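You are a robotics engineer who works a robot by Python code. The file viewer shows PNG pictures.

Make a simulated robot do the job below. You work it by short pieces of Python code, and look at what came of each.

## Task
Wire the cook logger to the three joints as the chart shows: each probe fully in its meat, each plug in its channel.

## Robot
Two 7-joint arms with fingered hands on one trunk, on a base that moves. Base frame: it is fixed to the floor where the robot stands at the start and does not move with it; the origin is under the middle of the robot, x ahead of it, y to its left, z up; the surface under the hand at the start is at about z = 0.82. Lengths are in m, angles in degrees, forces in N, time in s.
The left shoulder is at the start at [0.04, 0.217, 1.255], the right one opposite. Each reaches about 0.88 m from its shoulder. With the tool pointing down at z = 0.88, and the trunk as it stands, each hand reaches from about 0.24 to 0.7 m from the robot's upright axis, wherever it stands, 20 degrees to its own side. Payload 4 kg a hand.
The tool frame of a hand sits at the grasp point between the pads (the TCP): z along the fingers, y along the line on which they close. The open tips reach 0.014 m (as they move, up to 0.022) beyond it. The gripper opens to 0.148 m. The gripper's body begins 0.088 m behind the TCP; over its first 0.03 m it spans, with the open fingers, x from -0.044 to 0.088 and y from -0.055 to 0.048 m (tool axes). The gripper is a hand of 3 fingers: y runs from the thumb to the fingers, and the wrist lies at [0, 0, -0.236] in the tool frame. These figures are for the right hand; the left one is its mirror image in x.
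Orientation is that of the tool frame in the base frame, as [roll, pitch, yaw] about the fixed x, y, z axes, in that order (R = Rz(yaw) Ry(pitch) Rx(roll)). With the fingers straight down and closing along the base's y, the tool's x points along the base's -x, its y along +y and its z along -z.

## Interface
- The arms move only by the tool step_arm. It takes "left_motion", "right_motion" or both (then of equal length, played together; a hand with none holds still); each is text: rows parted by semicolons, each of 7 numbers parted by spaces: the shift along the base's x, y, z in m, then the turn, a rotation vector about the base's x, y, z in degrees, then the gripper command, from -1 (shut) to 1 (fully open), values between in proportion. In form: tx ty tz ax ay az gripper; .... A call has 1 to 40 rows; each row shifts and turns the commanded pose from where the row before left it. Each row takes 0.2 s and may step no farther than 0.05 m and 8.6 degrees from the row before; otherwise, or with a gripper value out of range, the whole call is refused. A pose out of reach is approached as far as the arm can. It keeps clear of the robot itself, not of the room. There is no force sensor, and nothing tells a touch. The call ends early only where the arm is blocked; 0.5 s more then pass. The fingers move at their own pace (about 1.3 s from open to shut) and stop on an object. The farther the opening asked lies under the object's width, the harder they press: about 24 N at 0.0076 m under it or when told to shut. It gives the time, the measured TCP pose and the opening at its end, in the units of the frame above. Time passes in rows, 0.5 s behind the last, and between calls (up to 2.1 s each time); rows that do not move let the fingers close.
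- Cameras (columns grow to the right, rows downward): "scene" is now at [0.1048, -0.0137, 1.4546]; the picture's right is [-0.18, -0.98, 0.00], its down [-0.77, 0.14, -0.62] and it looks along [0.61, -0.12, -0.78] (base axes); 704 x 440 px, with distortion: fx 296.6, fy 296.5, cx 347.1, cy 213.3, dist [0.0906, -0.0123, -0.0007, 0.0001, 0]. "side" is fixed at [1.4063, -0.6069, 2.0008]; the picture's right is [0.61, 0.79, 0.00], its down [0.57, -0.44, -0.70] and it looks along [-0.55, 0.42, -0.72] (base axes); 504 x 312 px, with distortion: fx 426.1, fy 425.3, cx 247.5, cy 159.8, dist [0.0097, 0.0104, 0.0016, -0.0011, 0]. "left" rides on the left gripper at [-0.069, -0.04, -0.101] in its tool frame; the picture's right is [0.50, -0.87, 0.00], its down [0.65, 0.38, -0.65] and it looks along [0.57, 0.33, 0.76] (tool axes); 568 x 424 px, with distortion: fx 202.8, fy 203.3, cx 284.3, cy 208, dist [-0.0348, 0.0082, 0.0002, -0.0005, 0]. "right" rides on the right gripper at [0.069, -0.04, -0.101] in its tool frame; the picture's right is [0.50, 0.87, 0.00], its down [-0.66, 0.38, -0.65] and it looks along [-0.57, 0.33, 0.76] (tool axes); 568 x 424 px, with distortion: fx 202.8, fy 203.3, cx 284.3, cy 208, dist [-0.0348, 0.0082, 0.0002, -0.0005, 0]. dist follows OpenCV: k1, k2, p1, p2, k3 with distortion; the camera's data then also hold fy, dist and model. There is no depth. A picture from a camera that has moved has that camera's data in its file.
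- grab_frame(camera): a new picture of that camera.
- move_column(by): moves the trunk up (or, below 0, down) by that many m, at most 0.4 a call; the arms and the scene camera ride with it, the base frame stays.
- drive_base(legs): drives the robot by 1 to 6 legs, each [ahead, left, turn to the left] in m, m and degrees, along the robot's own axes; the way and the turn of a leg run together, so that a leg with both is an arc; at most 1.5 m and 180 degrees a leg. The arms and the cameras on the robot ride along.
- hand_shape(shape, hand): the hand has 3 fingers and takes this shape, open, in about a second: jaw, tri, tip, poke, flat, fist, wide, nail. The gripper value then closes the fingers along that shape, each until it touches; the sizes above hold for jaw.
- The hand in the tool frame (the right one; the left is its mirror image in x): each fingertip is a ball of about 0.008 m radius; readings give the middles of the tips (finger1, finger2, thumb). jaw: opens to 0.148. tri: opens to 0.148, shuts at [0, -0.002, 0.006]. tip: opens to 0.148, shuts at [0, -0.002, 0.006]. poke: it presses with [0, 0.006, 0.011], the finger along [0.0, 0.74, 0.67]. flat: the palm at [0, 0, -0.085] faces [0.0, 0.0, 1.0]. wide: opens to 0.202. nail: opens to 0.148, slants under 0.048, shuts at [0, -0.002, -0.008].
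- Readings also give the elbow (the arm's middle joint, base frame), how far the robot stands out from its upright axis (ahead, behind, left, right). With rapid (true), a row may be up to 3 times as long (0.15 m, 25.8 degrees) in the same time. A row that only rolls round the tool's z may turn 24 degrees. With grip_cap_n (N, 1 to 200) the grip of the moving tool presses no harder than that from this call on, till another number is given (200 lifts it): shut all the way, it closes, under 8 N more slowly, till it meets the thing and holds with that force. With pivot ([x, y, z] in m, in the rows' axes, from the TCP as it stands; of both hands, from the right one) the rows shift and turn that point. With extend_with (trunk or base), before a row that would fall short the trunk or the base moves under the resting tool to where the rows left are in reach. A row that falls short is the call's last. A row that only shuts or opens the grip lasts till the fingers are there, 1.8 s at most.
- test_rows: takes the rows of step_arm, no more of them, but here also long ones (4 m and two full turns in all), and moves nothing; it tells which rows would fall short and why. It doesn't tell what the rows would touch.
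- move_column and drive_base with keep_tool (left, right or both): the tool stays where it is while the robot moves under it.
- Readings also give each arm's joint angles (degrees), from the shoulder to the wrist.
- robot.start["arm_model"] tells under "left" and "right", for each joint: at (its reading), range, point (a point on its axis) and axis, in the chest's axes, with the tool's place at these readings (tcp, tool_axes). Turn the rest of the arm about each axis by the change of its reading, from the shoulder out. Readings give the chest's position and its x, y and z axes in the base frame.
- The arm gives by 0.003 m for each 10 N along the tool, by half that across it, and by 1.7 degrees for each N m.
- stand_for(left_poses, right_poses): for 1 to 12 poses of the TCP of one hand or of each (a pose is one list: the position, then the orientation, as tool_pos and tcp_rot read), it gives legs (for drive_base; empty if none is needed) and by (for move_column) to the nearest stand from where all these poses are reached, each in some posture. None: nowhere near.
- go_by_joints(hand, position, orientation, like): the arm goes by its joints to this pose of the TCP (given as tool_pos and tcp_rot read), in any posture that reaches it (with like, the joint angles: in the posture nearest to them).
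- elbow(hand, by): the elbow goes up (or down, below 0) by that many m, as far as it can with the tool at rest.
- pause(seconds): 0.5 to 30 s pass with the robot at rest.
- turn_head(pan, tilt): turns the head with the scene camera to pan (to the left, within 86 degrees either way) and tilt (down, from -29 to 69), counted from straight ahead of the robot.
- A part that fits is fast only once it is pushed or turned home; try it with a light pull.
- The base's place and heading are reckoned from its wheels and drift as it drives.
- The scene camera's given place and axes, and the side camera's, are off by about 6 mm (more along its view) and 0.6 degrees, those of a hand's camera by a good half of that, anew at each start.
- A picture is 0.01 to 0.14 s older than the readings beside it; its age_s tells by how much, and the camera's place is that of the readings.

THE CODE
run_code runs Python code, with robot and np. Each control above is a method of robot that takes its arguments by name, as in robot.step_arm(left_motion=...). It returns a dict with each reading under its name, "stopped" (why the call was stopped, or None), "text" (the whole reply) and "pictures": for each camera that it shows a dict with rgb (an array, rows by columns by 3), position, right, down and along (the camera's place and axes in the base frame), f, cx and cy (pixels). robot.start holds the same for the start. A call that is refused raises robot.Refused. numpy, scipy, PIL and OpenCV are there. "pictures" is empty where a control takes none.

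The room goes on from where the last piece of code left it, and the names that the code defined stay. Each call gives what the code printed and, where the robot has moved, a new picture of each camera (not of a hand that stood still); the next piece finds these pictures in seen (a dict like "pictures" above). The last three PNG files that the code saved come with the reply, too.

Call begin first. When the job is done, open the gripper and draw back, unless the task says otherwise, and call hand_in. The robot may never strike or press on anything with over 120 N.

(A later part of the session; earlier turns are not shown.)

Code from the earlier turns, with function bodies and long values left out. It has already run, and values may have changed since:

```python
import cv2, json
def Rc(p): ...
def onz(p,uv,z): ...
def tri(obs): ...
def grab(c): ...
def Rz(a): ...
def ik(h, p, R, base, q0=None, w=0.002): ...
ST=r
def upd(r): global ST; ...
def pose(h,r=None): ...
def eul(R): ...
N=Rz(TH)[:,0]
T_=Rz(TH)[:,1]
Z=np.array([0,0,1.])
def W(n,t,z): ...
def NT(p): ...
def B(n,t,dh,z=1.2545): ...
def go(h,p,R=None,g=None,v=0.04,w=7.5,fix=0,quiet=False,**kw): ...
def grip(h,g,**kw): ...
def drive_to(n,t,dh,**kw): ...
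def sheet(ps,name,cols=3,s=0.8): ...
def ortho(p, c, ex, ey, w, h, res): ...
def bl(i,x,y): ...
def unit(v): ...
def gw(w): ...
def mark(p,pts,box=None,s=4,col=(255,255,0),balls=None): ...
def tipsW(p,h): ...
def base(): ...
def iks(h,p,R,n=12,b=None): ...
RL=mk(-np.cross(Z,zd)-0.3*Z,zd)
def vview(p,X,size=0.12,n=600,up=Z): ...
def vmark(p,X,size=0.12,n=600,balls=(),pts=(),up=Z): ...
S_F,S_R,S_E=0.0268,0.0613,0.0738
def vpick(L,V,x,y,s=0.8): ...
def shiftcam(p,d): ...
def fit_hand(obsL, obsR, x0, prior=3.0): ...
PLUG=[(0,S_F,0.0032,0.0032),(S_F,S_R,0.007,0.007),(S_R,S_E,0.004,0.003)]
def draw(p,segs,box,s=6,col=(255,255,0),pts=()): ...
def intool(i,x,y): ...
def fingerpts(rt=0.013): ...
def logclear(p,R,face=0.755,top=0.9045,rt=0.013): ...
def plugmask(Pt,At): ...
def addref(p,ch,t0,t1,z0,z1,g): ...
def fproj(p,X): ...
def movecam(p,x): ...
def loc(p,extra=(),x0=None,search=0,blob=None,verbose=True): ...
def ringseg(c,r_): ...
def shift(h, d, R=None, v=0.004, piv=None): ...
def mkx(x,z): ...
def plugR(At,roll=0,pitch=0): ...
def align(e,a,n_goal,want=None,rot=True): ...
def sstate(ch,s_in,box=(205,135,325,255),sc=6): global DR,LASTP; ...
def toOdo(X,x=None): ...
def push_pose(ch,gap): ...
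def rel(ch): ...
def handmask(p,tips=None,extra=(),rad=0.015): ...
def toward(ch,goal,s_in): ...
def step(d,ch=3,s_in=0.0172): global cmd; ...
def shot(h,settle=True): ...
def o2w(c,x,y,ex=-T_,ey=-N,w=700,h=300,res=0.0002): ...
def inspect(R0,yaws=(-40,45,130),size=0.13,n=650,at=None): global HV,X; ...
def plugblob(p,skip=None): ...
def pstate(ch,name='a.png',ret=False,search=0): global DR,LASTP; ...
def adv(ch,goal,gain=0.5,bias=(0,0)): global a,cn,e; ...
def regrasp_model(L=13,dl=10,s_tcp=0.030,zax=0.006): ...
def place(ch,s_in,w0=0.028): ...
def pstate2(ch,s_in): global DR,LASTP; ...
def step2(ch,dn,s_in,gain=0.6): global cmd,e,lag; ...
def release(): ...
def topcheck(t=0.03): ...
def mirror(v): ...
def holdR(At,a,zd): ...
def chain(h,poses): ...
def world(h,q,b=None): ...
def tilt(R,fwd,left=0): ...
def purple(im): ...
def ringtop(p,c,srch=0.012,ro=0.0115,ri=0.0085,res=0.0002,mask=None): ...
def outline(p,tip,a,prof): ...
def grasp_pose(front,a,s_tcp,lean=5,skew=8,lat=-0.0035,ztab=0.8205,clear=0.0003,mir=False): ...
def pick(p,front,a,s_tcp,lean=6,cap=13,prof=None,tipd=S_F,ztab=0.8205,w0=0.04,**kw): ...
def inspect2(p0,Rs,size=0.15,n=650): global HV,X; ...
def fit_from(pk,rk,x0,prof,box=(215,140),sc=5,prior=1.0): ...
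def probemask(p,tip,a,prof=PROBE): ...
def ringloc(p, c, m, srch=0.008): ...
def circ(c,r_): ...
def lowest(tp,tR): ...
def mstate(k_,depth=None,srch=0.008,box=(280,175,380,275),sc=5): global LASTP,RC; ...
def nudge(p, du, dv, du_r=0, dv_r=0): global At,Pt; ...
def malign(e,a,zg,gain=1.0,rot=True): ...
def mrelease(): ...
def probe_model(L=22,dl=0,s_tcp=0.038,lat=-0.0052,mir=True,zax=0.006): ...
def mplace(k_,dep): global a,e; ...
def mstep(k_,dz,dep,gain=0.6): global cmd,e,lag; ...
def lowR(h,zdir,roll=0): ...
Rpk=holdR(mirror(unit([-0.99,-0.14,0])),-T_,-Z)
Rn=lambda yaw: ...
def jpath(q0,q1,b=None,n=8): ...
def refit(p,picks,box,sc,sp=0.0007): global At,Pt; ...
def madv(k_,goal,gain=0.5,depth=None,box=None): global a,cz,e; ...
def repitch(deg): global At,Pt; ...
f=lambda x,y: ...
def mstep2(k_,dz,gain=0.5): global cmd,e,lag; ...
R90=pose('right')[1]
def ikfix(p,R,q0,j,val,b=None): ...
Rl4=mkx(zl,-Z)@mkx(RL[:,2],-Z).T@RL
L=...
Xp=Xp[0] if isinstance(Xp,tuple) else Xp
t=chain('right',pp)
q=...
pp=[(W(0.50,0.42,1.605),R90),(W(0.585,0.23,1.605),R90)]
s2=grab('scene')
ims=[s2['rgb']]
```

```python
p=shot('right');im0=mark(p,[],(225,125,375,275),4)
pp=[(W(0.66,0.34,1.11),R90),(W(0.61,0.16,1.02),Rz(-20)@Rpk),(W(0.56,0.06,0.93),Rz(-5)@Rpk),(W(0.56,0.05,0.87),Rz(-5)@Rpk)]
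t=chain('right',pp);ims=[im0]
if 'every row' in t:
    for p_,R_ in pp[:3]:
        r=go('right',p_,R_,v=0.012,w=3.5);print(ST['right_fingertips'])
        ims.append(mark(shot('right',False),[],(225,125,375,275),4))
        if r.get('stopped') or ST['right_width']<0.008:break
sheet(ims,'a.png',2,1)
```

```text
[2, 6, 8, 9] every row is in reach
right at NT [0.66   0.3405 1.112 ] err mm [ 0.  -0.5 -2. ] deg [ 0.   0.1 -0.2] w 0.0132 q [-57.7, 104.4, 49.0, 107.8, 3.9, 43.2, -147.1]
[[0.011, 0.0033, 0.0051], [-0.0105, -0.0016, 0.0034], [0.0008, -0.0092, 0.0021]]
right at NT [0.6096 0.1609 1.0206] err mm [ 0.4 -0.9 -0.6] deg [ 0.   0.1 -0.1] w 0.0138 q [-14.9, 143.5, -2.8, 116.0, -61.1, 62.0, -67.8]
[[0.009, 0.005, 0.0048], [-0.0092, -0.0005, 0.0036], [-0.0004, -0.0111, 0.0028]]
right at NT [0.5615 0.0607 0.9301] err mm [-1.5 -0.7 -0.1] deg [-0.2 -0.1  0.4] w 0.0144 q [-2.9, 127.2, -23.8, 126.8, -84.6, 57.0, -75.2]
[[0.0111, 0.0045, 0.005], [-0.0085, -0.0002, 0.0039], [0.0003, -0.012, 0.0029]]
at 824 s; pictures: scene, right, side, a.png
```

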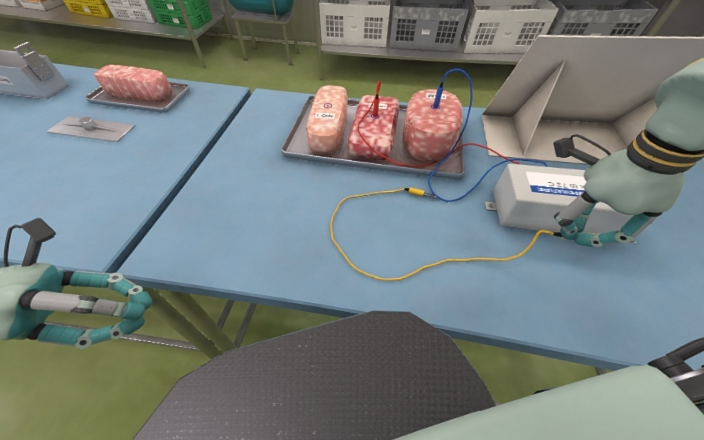

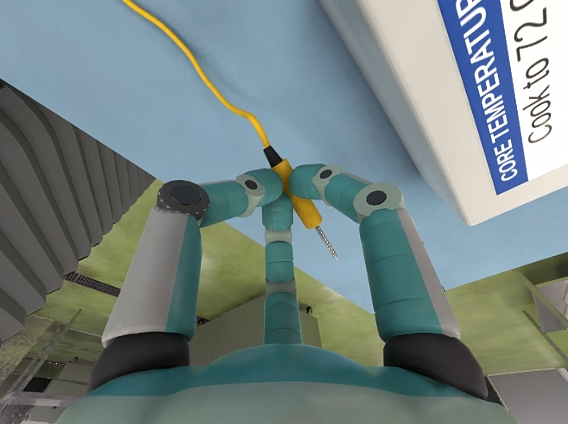

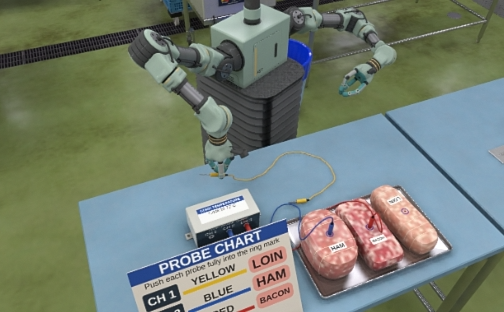

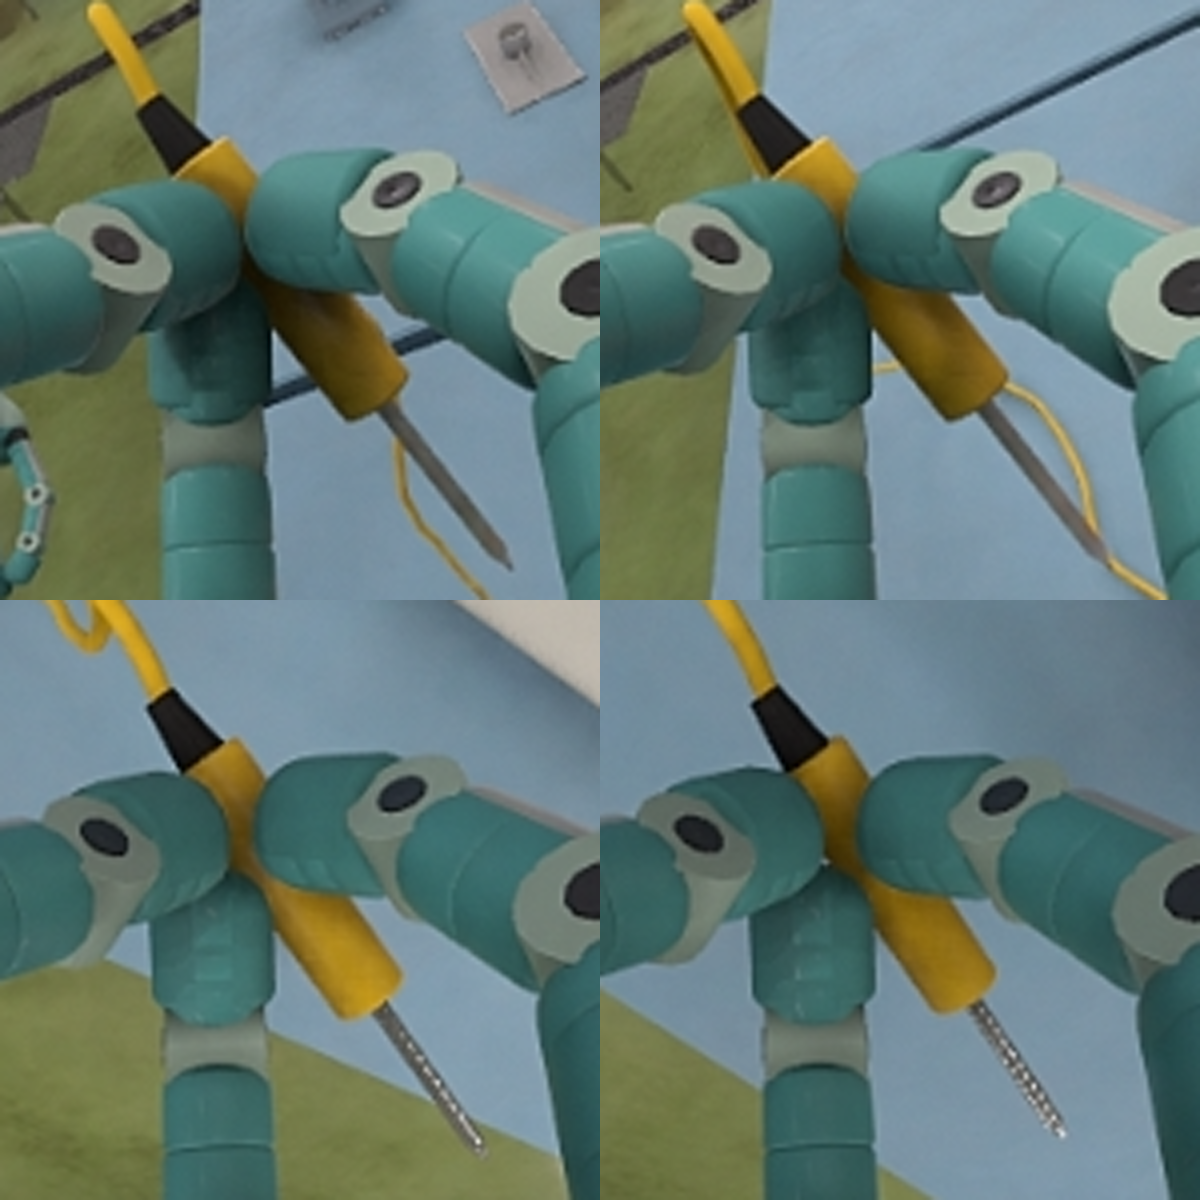

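```python
go('right',W(0.567,0.02,0.86),Rz(-5)@Rpk,v=0.008)
go('right',W(0.567,0.02,0.8395),Rz(-5)@Rpk,v=0.003)
i1=mark(shot('right'),[],(225,125,375,275),4)
grip('right',gw(0.026));grip('right',gw(0.04))
i2=mark(shot('right'),[],(225,125,375,275),4)
go('right',W(0.56,0.02,0.97),v=0.02,g=gw(0.045))
sheet([i1,i2],'a.png',2,1)
for b_ in [base(),B(0.10,0.28,25,1.137)]:
    q,e_=ik('right',W(0.56,0.02,0.97),Rpk,b_,[77,99,-82,123,-123,103,-95]);print(q.round(0),e_)
```

```text
right at NT [0.5647 0.0183 0.8597] err mm [2.3 1.7 0.3] deg [ 0.3 -0.3 -0.1] w 0.0 q [-7.5, 120.1, -30.9, 122.6, -93.1, 50.0, -73.7]
right at NT [0.5691 0.0196 0.8394] err mm [-2.1  0.4  0.1] deg [-0.2  0.2 -0.1] w 0.0 q [-10.4, 117.6, -29.5, 121.5, -95.9, 49.0, -71.5]
right jaw w 0.0256 [[0.0174, 0.0101, 0.0062], [-0.0178, 0.0097, 0.0062], [0.0005, -0.0215, 0.0057]]
right jaw w 0.0397 [[0.0239, 0.0135, 0.0059], [-0.0236, 0.0139, 0.0066], [0.0009, -0.0278, 0.0064]]
right at NT [0.5615 0.0204 0.97  ] err mm [-1.5 -0.4  0. ] deg [-0.   0.1 -0.1] w 0.0453 q [6.8, 130.8, -31.1, 122.4, -77.7, 62.6, -90.6]
[  80.   99.  -66.  122. -126.  126. -107.] 2.597446309705995e-05
[  88.   88.  -73.  127. -126.  127.  -92.] 2.1089333476311344e-05
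at 833 s; pictures: scene, right, side, a.png
```

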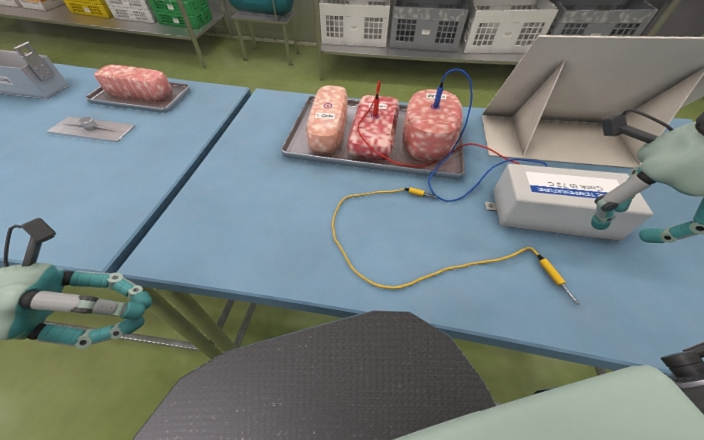

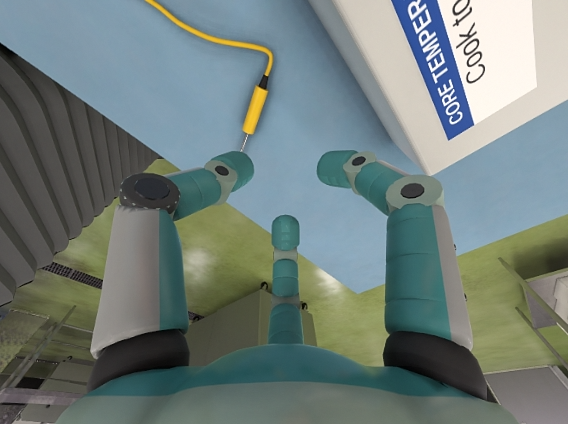

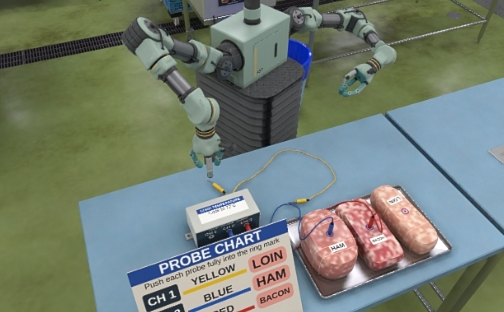

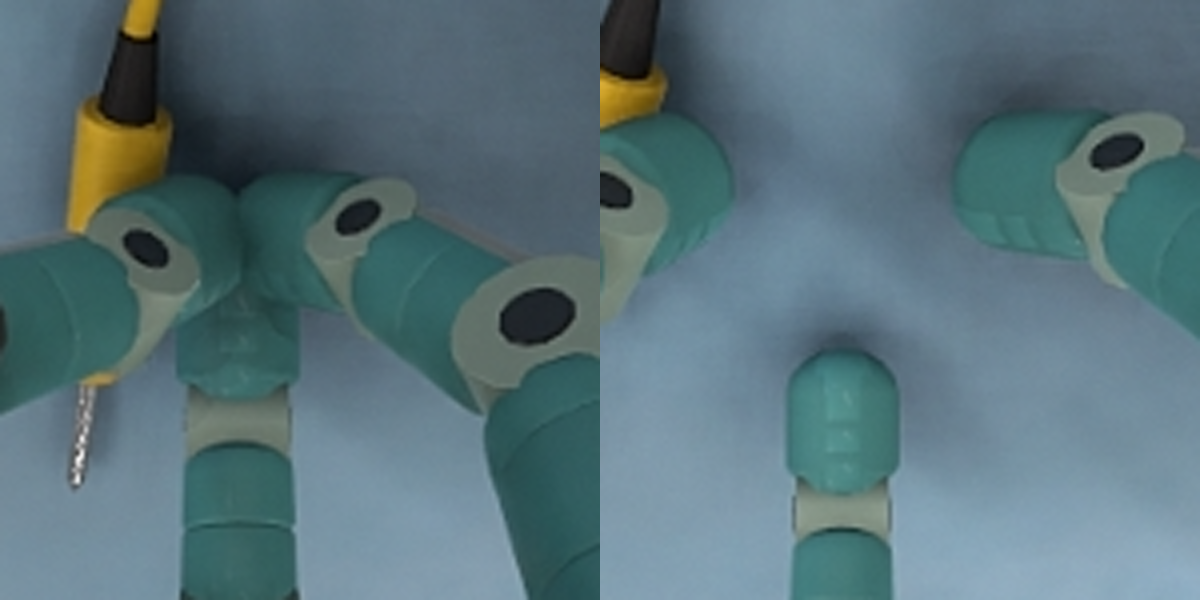

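```python
go('left',W(0.36,0.72,1.04),Rl4,v=0.03,quiet=True)
go('left',W(0.45,0.68,1.10),RL,v=0.03,w=6)
go('right',W(0.56,0.12,1.02),Rpk,v=0.025)
drive_to(0.10,0.18,25)
r=upd(robot.elbow(hand='right',by=-0.2));print(ST['right_joint angles'],NT(np.array(ST['right_elbow'])),NT(pose('right')[0]))
s1=grab('scene');sheet([mark(s1,[],(200,120,520,320),4)],'a.png',1,1)
```

```text
left at NT [0.4498 0.6832 1.0977] err mm [ 0.2 -3.2  2.3] deg [-0.2  0.3 -0.2] w 0.0069 q [47.3, 69.0, -40.5, 123.5, -54.5, 33.9, -74.9]
right at NT [0.5587 0.1207 1.019 ] err mm [ 1.3 -0.7  1. ] deg [0.2 0.1 0.2] w 0.0453 q [-0.9, 133.6, -6.9, 126.4, -75.3, 71.0, -81.9]
base NT [0.1018 0.1874] dh 24.7
[-42.8, 98.6, 65.6, 126.3, -118.8, 130.5, -88.8] [ 0.4362 -0.2891  1.179 ] [ 0.5537 -0.0458  1.0199]
at 843 s; pictures: scene, right, left, side, a.png
```

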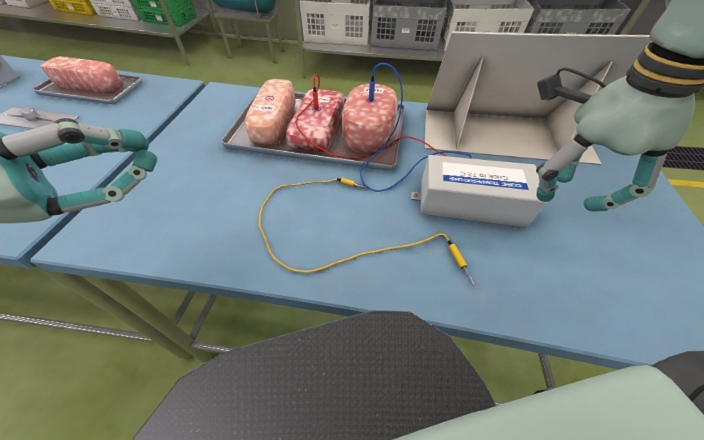

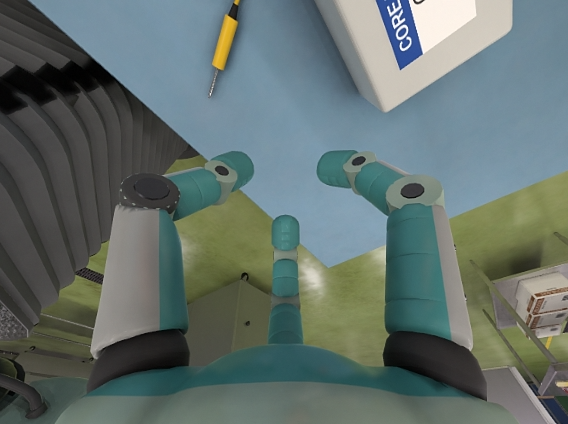

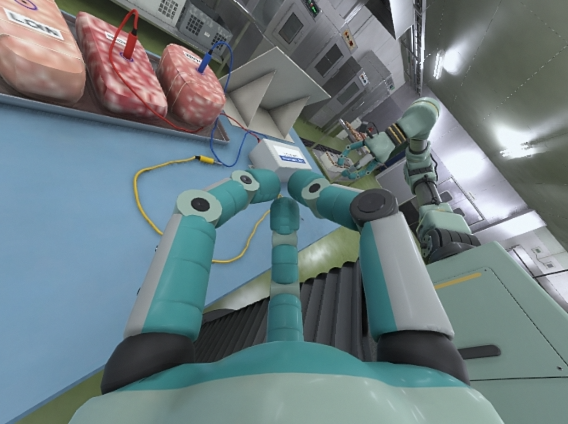

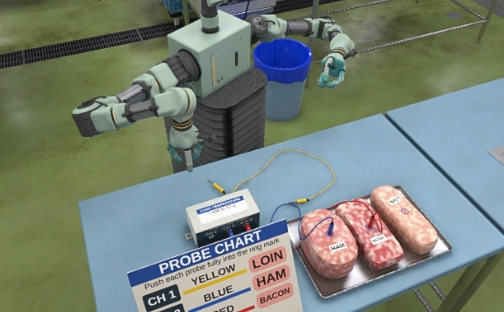

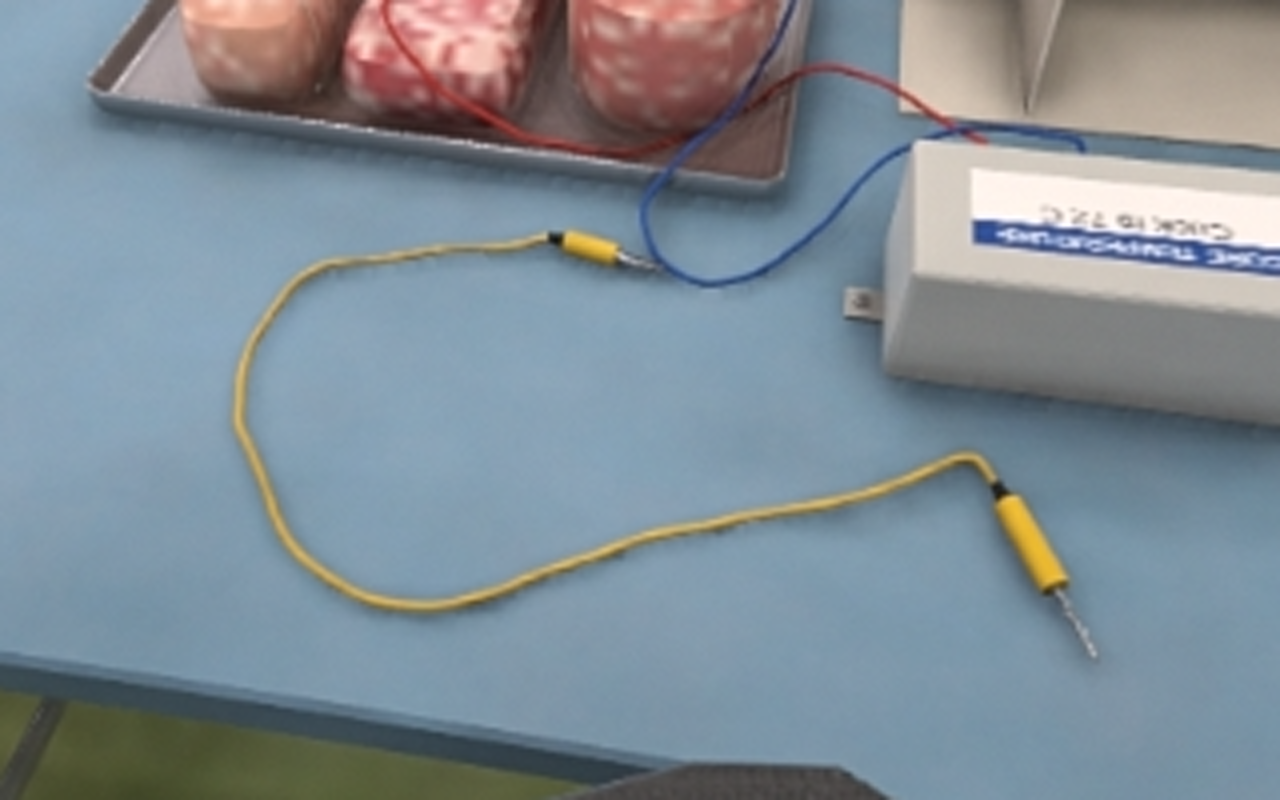

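```python
f=lambda x,y:NT(onz(s1,(200+(x+.5)/4-.5,120+(y+.5)/4-.5),0.8275))
pr,pf,pt_=f(566,241),f(618,255),f(660,268);print(pr,pf,pt_)
ap=unit(W(*(pt_-pr)));print(NT(ap))
pG=W(0.58,0.02,1.05);q,e_=ik('right',pG,Rpk,base(),[80,90,-75,124,-125,125,-100]);print(q.round(0),e_)
r=upd(robot.go_by_joints(hand='right',position=pG.tolist(),orientation=list(eul(Rpk)),like=q.tolist()));print(r['clock'],ST['right_joint angles'],NT(pose('right')[0]))
gp,gR=grasp_pose(W(*pf),ap,0.027,5)
path=[(W(0.68,0.28,1.0),gR),(gp+Z*0.05,gR)]
t=chain('right',path+[(gp,gR)])
```

```text
[0.7141 0.3151 0.8275] [0.7077 0.282  0.8275] [0.7013 0.2556 0.8275]
[-0.2107 -0.9776  0.    ]
[ 103.   68.  -74.  119. -130.  145.  -90.] 2.0700075330028573e-05
849.4 [-67.3, 111.8, 96.4, 117.7, -124.0, 141.8, -88.5] [0.5813 0.0201 1.0493]
[3, 5, 6] right hand would fall short: row 3, 4, 5, 6 (row 3: joint 1, 2 at its end (1 is at the shoulder); short by 0.063 m and 14.0 degrees; another posture of the arm reaches the last pose; with extend_with the robot looks for a place from which the rows are in reach)
at 849 s; pictures: scene, right, side
```

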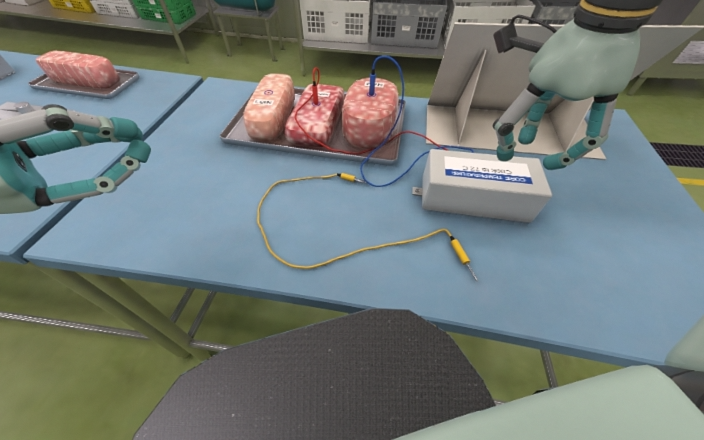

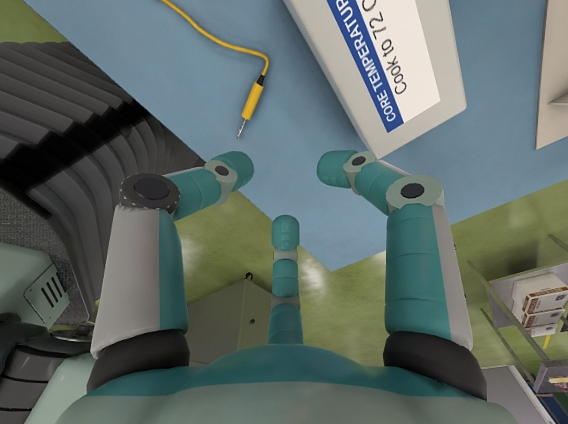

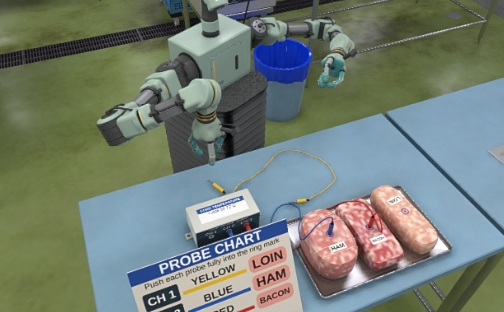

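```python
print(ST['chest position'])
def gbj(p_,R_,like):
    q,e_=ik('right',p_,R_,base(),like);print('want',q.round(0),round(e_,4))
    try:
        r=upd(robot.go_by_joints(hand='right',position=np.array(p_).tolist(),orientation=[float(x) for x in eul(R_)],like=q.tolist()));print(r['clock'],ST['right_joint angles'],NT(pose('right')[0]),NT(np.array(ST['right_elbow'])))
    except robot.Refused as ex: print('refused',ex)
gbj(W(0.56,-0.14,1.01),Rpk,[7,130,-31,122,-78,63,-90])
gbj(W(0.56,-0.12,1.01),Rpk,[60,105,-62,122,-115,110,-105])
t=chain('right',path+[(gp,gR)])
```

```text
[0.1458, 0.1546, 1.1163]
want [   9.  134.  -26.  119.  -74.   72. -102.] 0.0
853.6 [9.9, 133.4, -26.2, 119.1, -74.7, 73.1, -101.8] [ 0.5594 -0.1399  1.0091] [ 0.3265 -0.2469  1.3617]
want [  72.   91.  -46.  121. -135.  147. -114.] 0.0001
856.5 [60.8, 92.5, -35.5, 120.9, -131.9, 143.6, -111.9] [ 0.5603 -0.12    1.0101] [ 0.3912 -0.3181  1.1388]
[5, 7, 8] every row is in reach
at 856 s; pictures: scene, right, side
```

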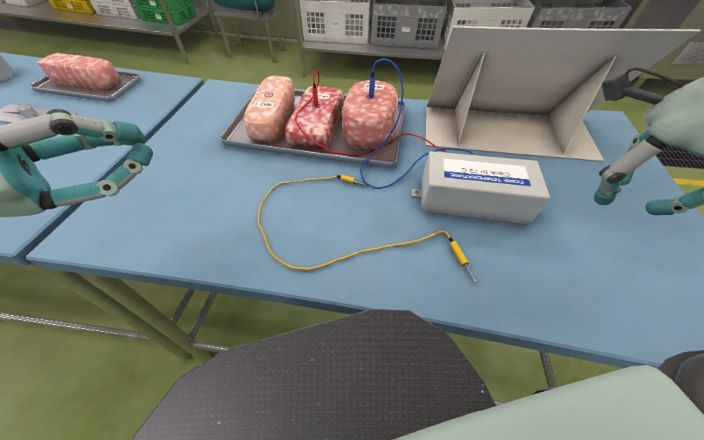

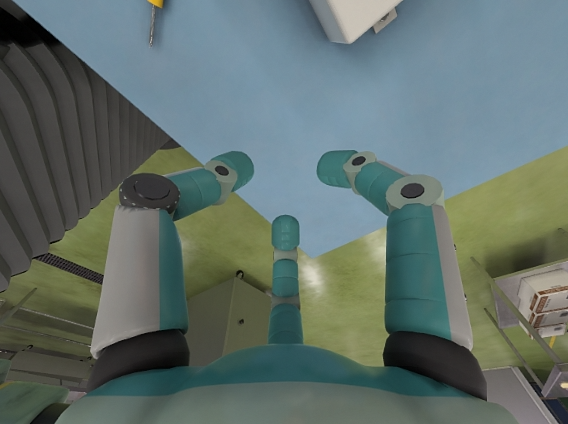

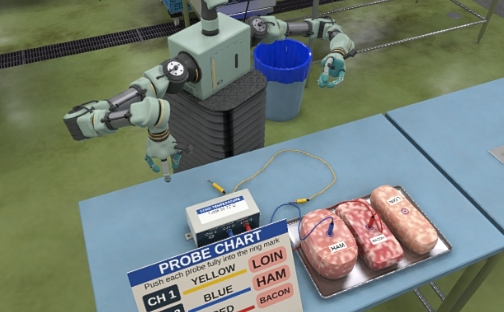

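```python
print(ST['chest position'])
upd(robot.move_column(by=float(1.14-ST['chest position'][2])))
for p_,R_ in [(W(0.62,0.10,1.0),Rz(30)@Rpk)]+path:
    r=go('right',p_,R_,g=gw(0.04),v=0.025,w=6)
    if r.get('stopped'):break
p=shot('right');c=W(0.71,0.30,0.8275);o=ortho(p,c,-T_,-N,700,400,0.0002)
sheet([o],'a.png',1,1.5)
```

```text
[0.1442, 0.1548, 1.1193]
right at NT [0.6195 0.0993 1.0008] err mm [ 0.5  0.7 -0.8] deg [ 0.2 -0.1 -0.1] w 0.0387 q [89.8, 56.1, -70.4, 112.6, -135.6, 138.5, -112.4]
right at NT [0.6819 0.2816 0.9989] err mm [-1.9 -1.6  1.1] deg [-0.1 -0.3  0.3] w 0.0387 q [98.4, 24.2, -86.6, 74.6, -131.5, 130.2, -146.8]
right at NT [0.7151 0.3063 0.8857] err mm [1.9 1.9 0.6] deg [0.1 0.3 0.2] w 0.0387 q [87.2, 18.6, -86.5, 62.1, -134.3, 117.8, -147.0]
at 864 s; pictures: scene, right, left, side, a.png
```

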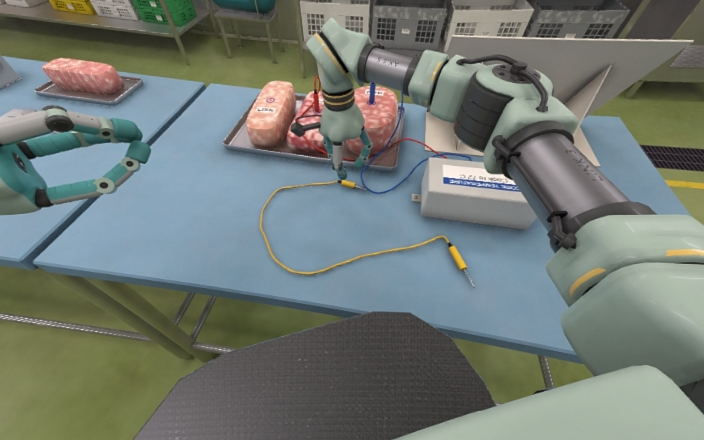

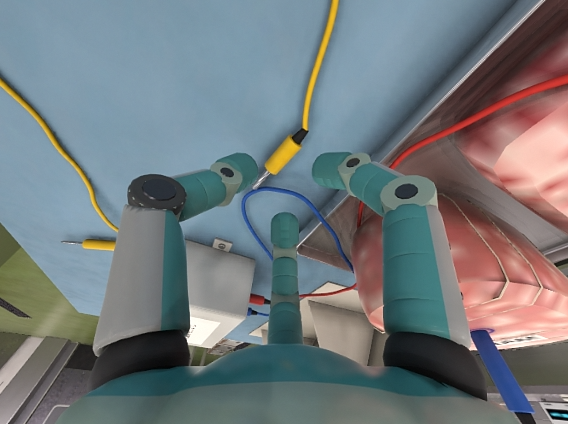

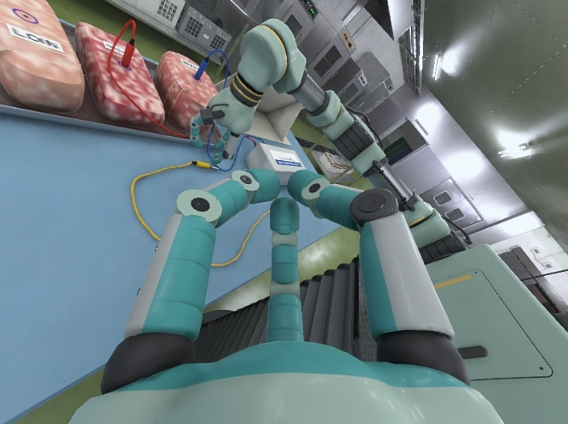

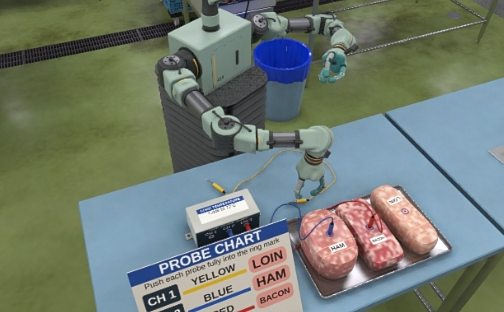

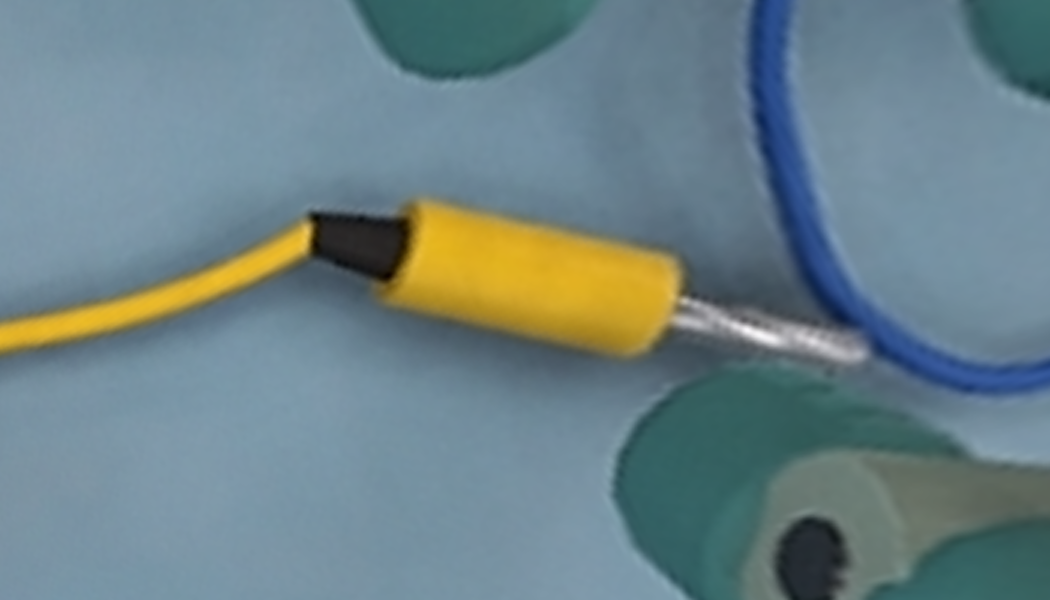

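```python
rear=o2w(c,398/1.5,248/1.5,w=700,h=400);tipp=o2w(c,868/1.5,353/1.5,w=700,h=400)
a=unit(tipp-rear);front=rear+a*0.0345;print(NT(rear),NT(tipp),NT(a),np.linalg.norm(tipp-rear))
gp,gR,Pt,At=pick(p,front,a,0.0262,lean=5,cap=12,clear=-0.0008,w0=0.036)
print(Pt,At,NT(gp))
```

```text
[0.7168 0.3168 0.8275] [0.7028 0.2542 0.8275] [-0.218  -0.9759  0.    ] 0.06421145622948536
hover err [ 0.2 -0.2 -0.8]
down err [-0.5 -1.4 -1.7]
right jaw w 0.0148 [[0.0072, 0.0064, 0.0031], [-0.0076, 0.0063, 0.003], [-0.0012, -0.0157, 0.0058]]
right jaw w 0.0142 [[0.0061, 0.0052, 0.0044], [-0.0081, 0.0048, 0.0041], [-0.0001, -0.0156, 0.0055]]
[-0.0522 -0.0116  0.013 ] [-0.986  -0.1432  0.0857] [0.7186 0.3085 0.8352]
at 873 s; pictures: scene, right, side, a.png
```

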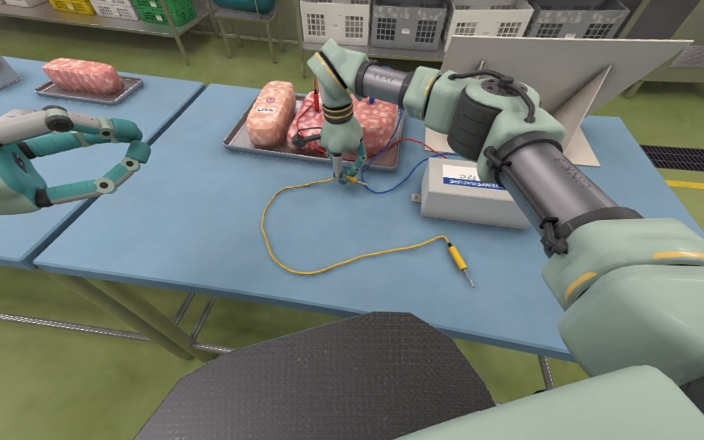

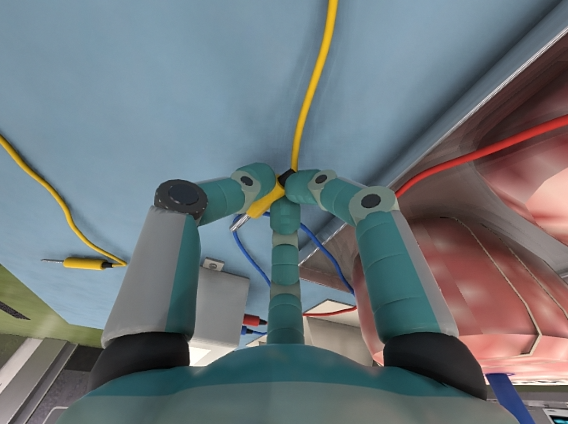

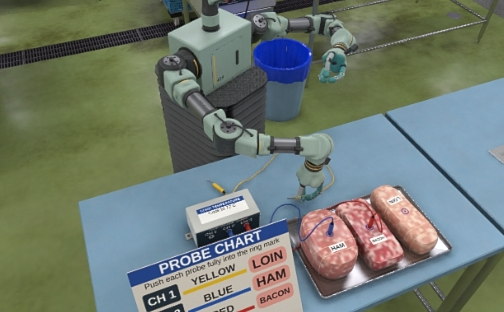

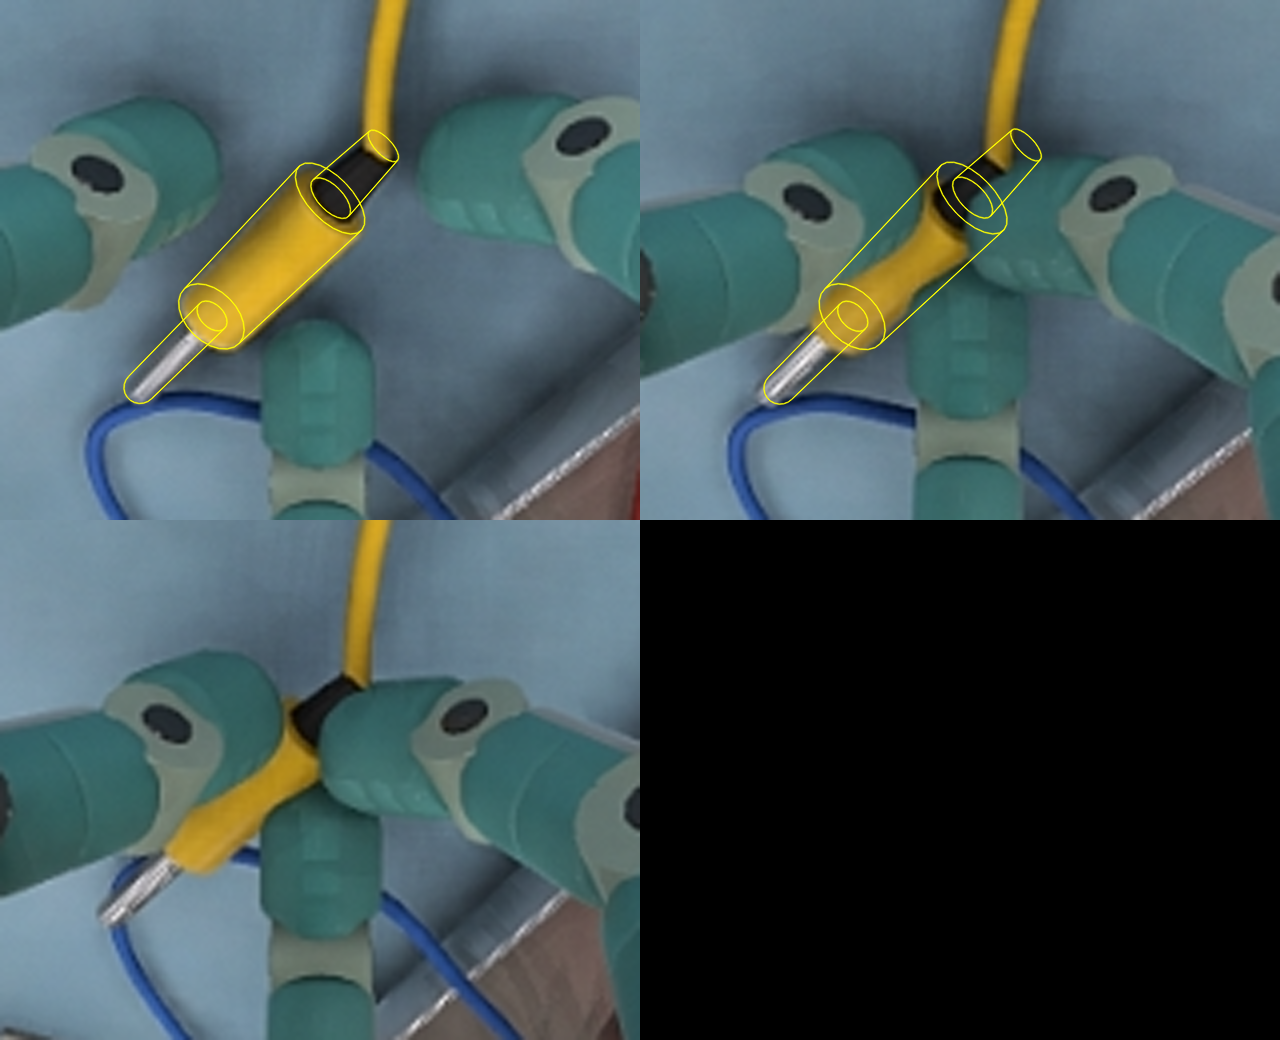

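```python
shift('right',[-0.01,0.005,0.04],v=0.01)
print(ST['right_fingertips'])
inspect(gR,yaws=(-33,-100),at=W(0.66,0.31,0.95))
```

```text
[[0.0061, 0.0052, 0.0044], [-0.0081, 0.0048, 0.0041], [-0.0003, -0.0161, 0.0041]]
right at NT [0.6593 0.3103 0.9496] err mm [ 0.7 -0.3  0.4] deg [0.1 0.3 0.1] w 0.014 q [91.5, 21.6, -81.5, 75.8, -134.9, 129.2, -109.1]
left at NT [0.592  0.3465 0.925 ] err mm [0.1 3.6 2.8] deg [-0.2  0.2 -0. ] w 0.0069 q [56.9, 35.8, -80.3, 106.2, -79.6, 2.2, -57.2]
right jaw w 0.014 [[0.0061, 0.0052, 0.0044], [-0.0098, 0.0048, 0.0039], [-0.0003, -0.0161, 0.0041]]
at 889 s; pictures: scene, right, left, side, a.png
```

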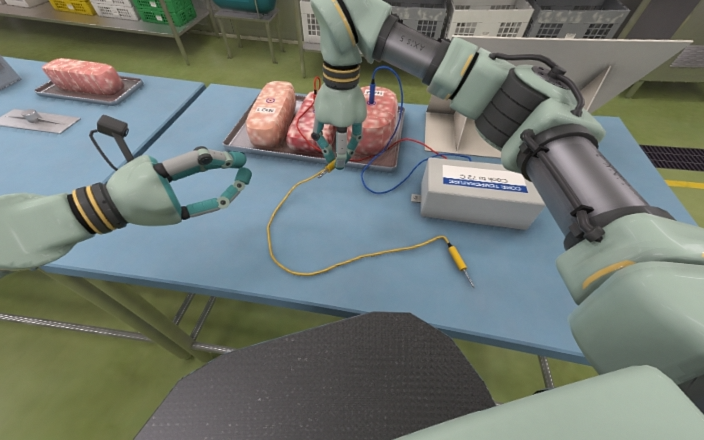

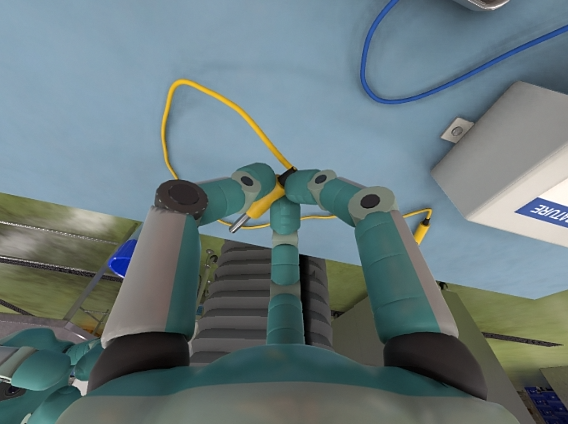

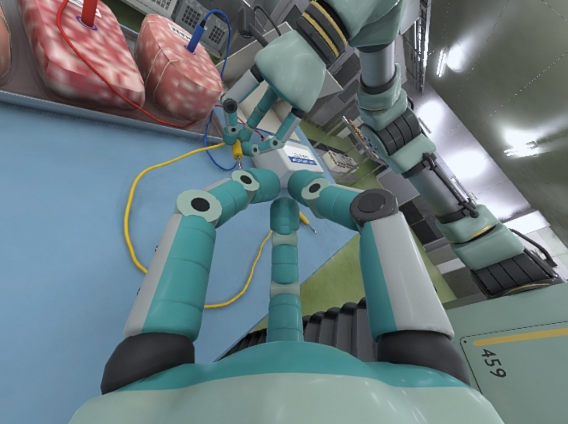

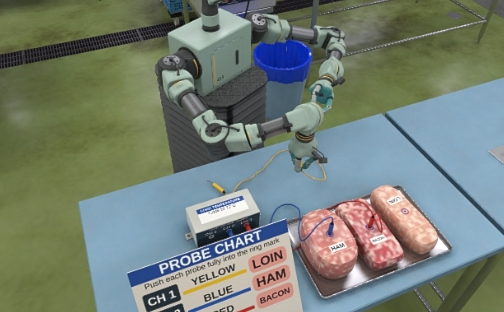

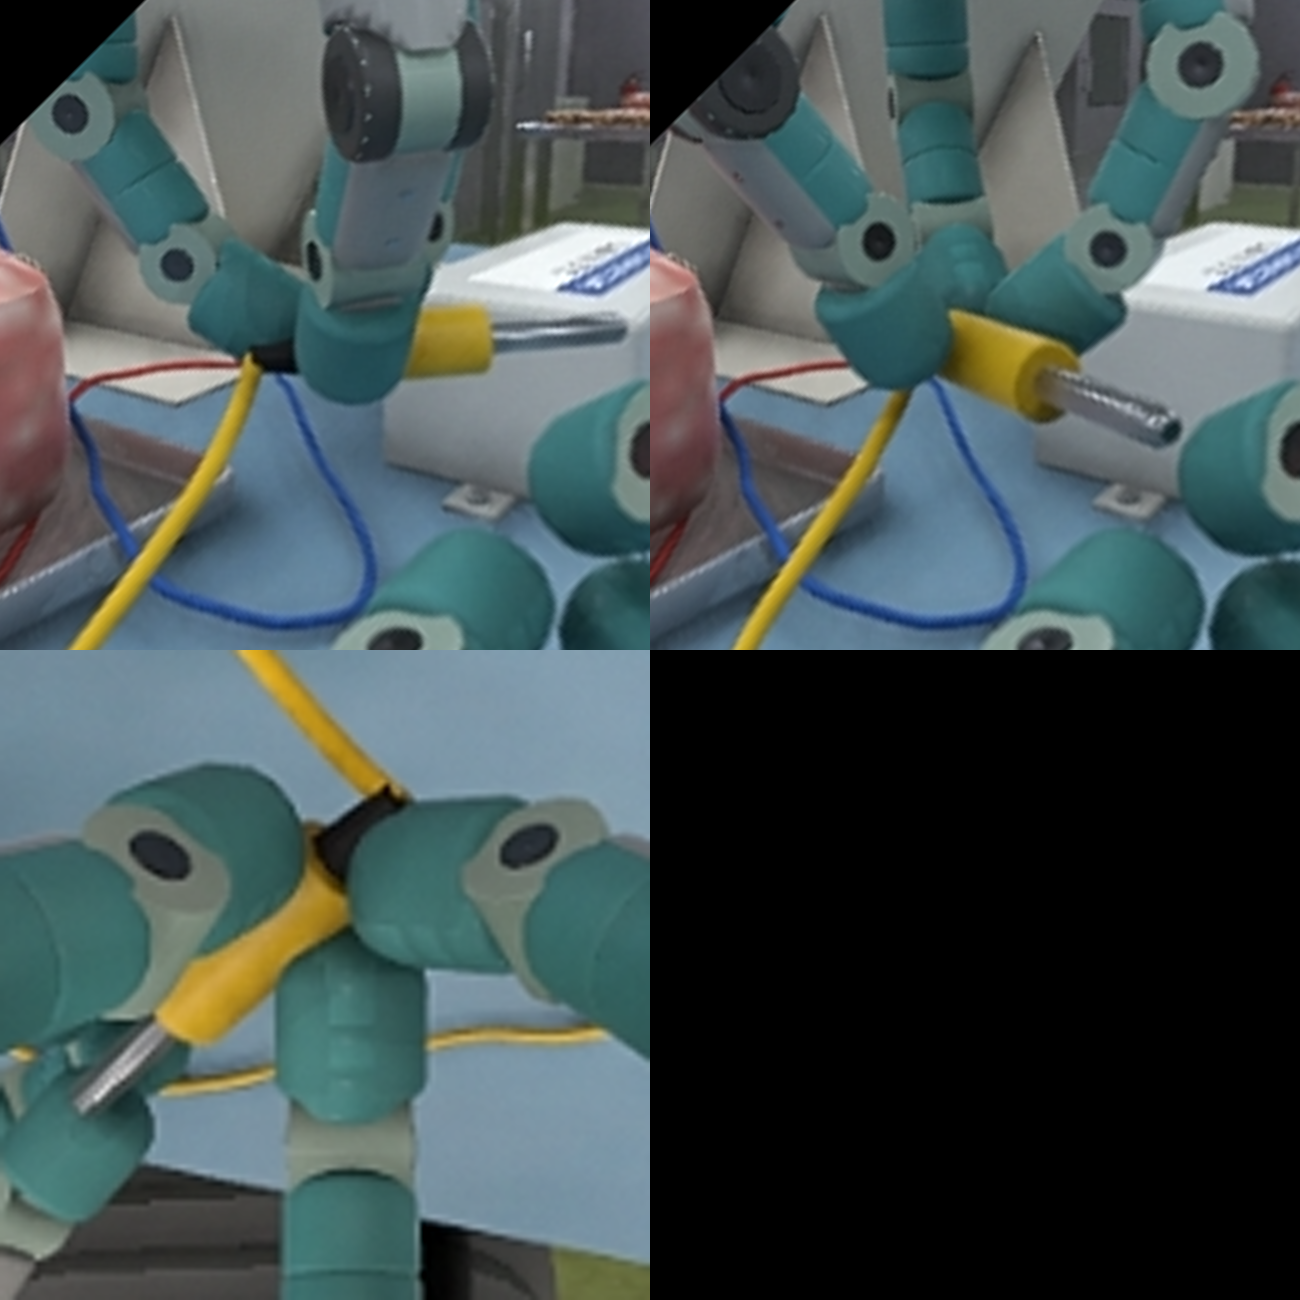

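```python
Pt,At=fit_from({0:[(0,611,328),(S_F,492,341),(S_E,252,358)],1:[(0,508,425),(S_F,397,380)]},
 [(0,93,444),(S_F,192,362),(S_E,395,147)],[-52,-12,10,-3.0,0.05],PLUG)
print(Pt,At)
```

```text
x [-56.7661 -14.7591  12.3839  -0.1631   0.0567  -0.1993   0.3045  -0.5262] sd [0.4712 0.2031 0.4938 0.0054 0.008  0.6337 0.4595 0.7895] res [-0.2  0.3 -0.5 -0.2 -0.2 -0.9 -3.   0.4 -1.3  0.2  2.   0.2  1.7  1.3  2.6 -4.4 -2.9  1.5 -0.2]
[-0.0568 -0.0148  0.0124] [-0.9854 -0.1607  0.0559]
at 889 s; pictures: a.png
```

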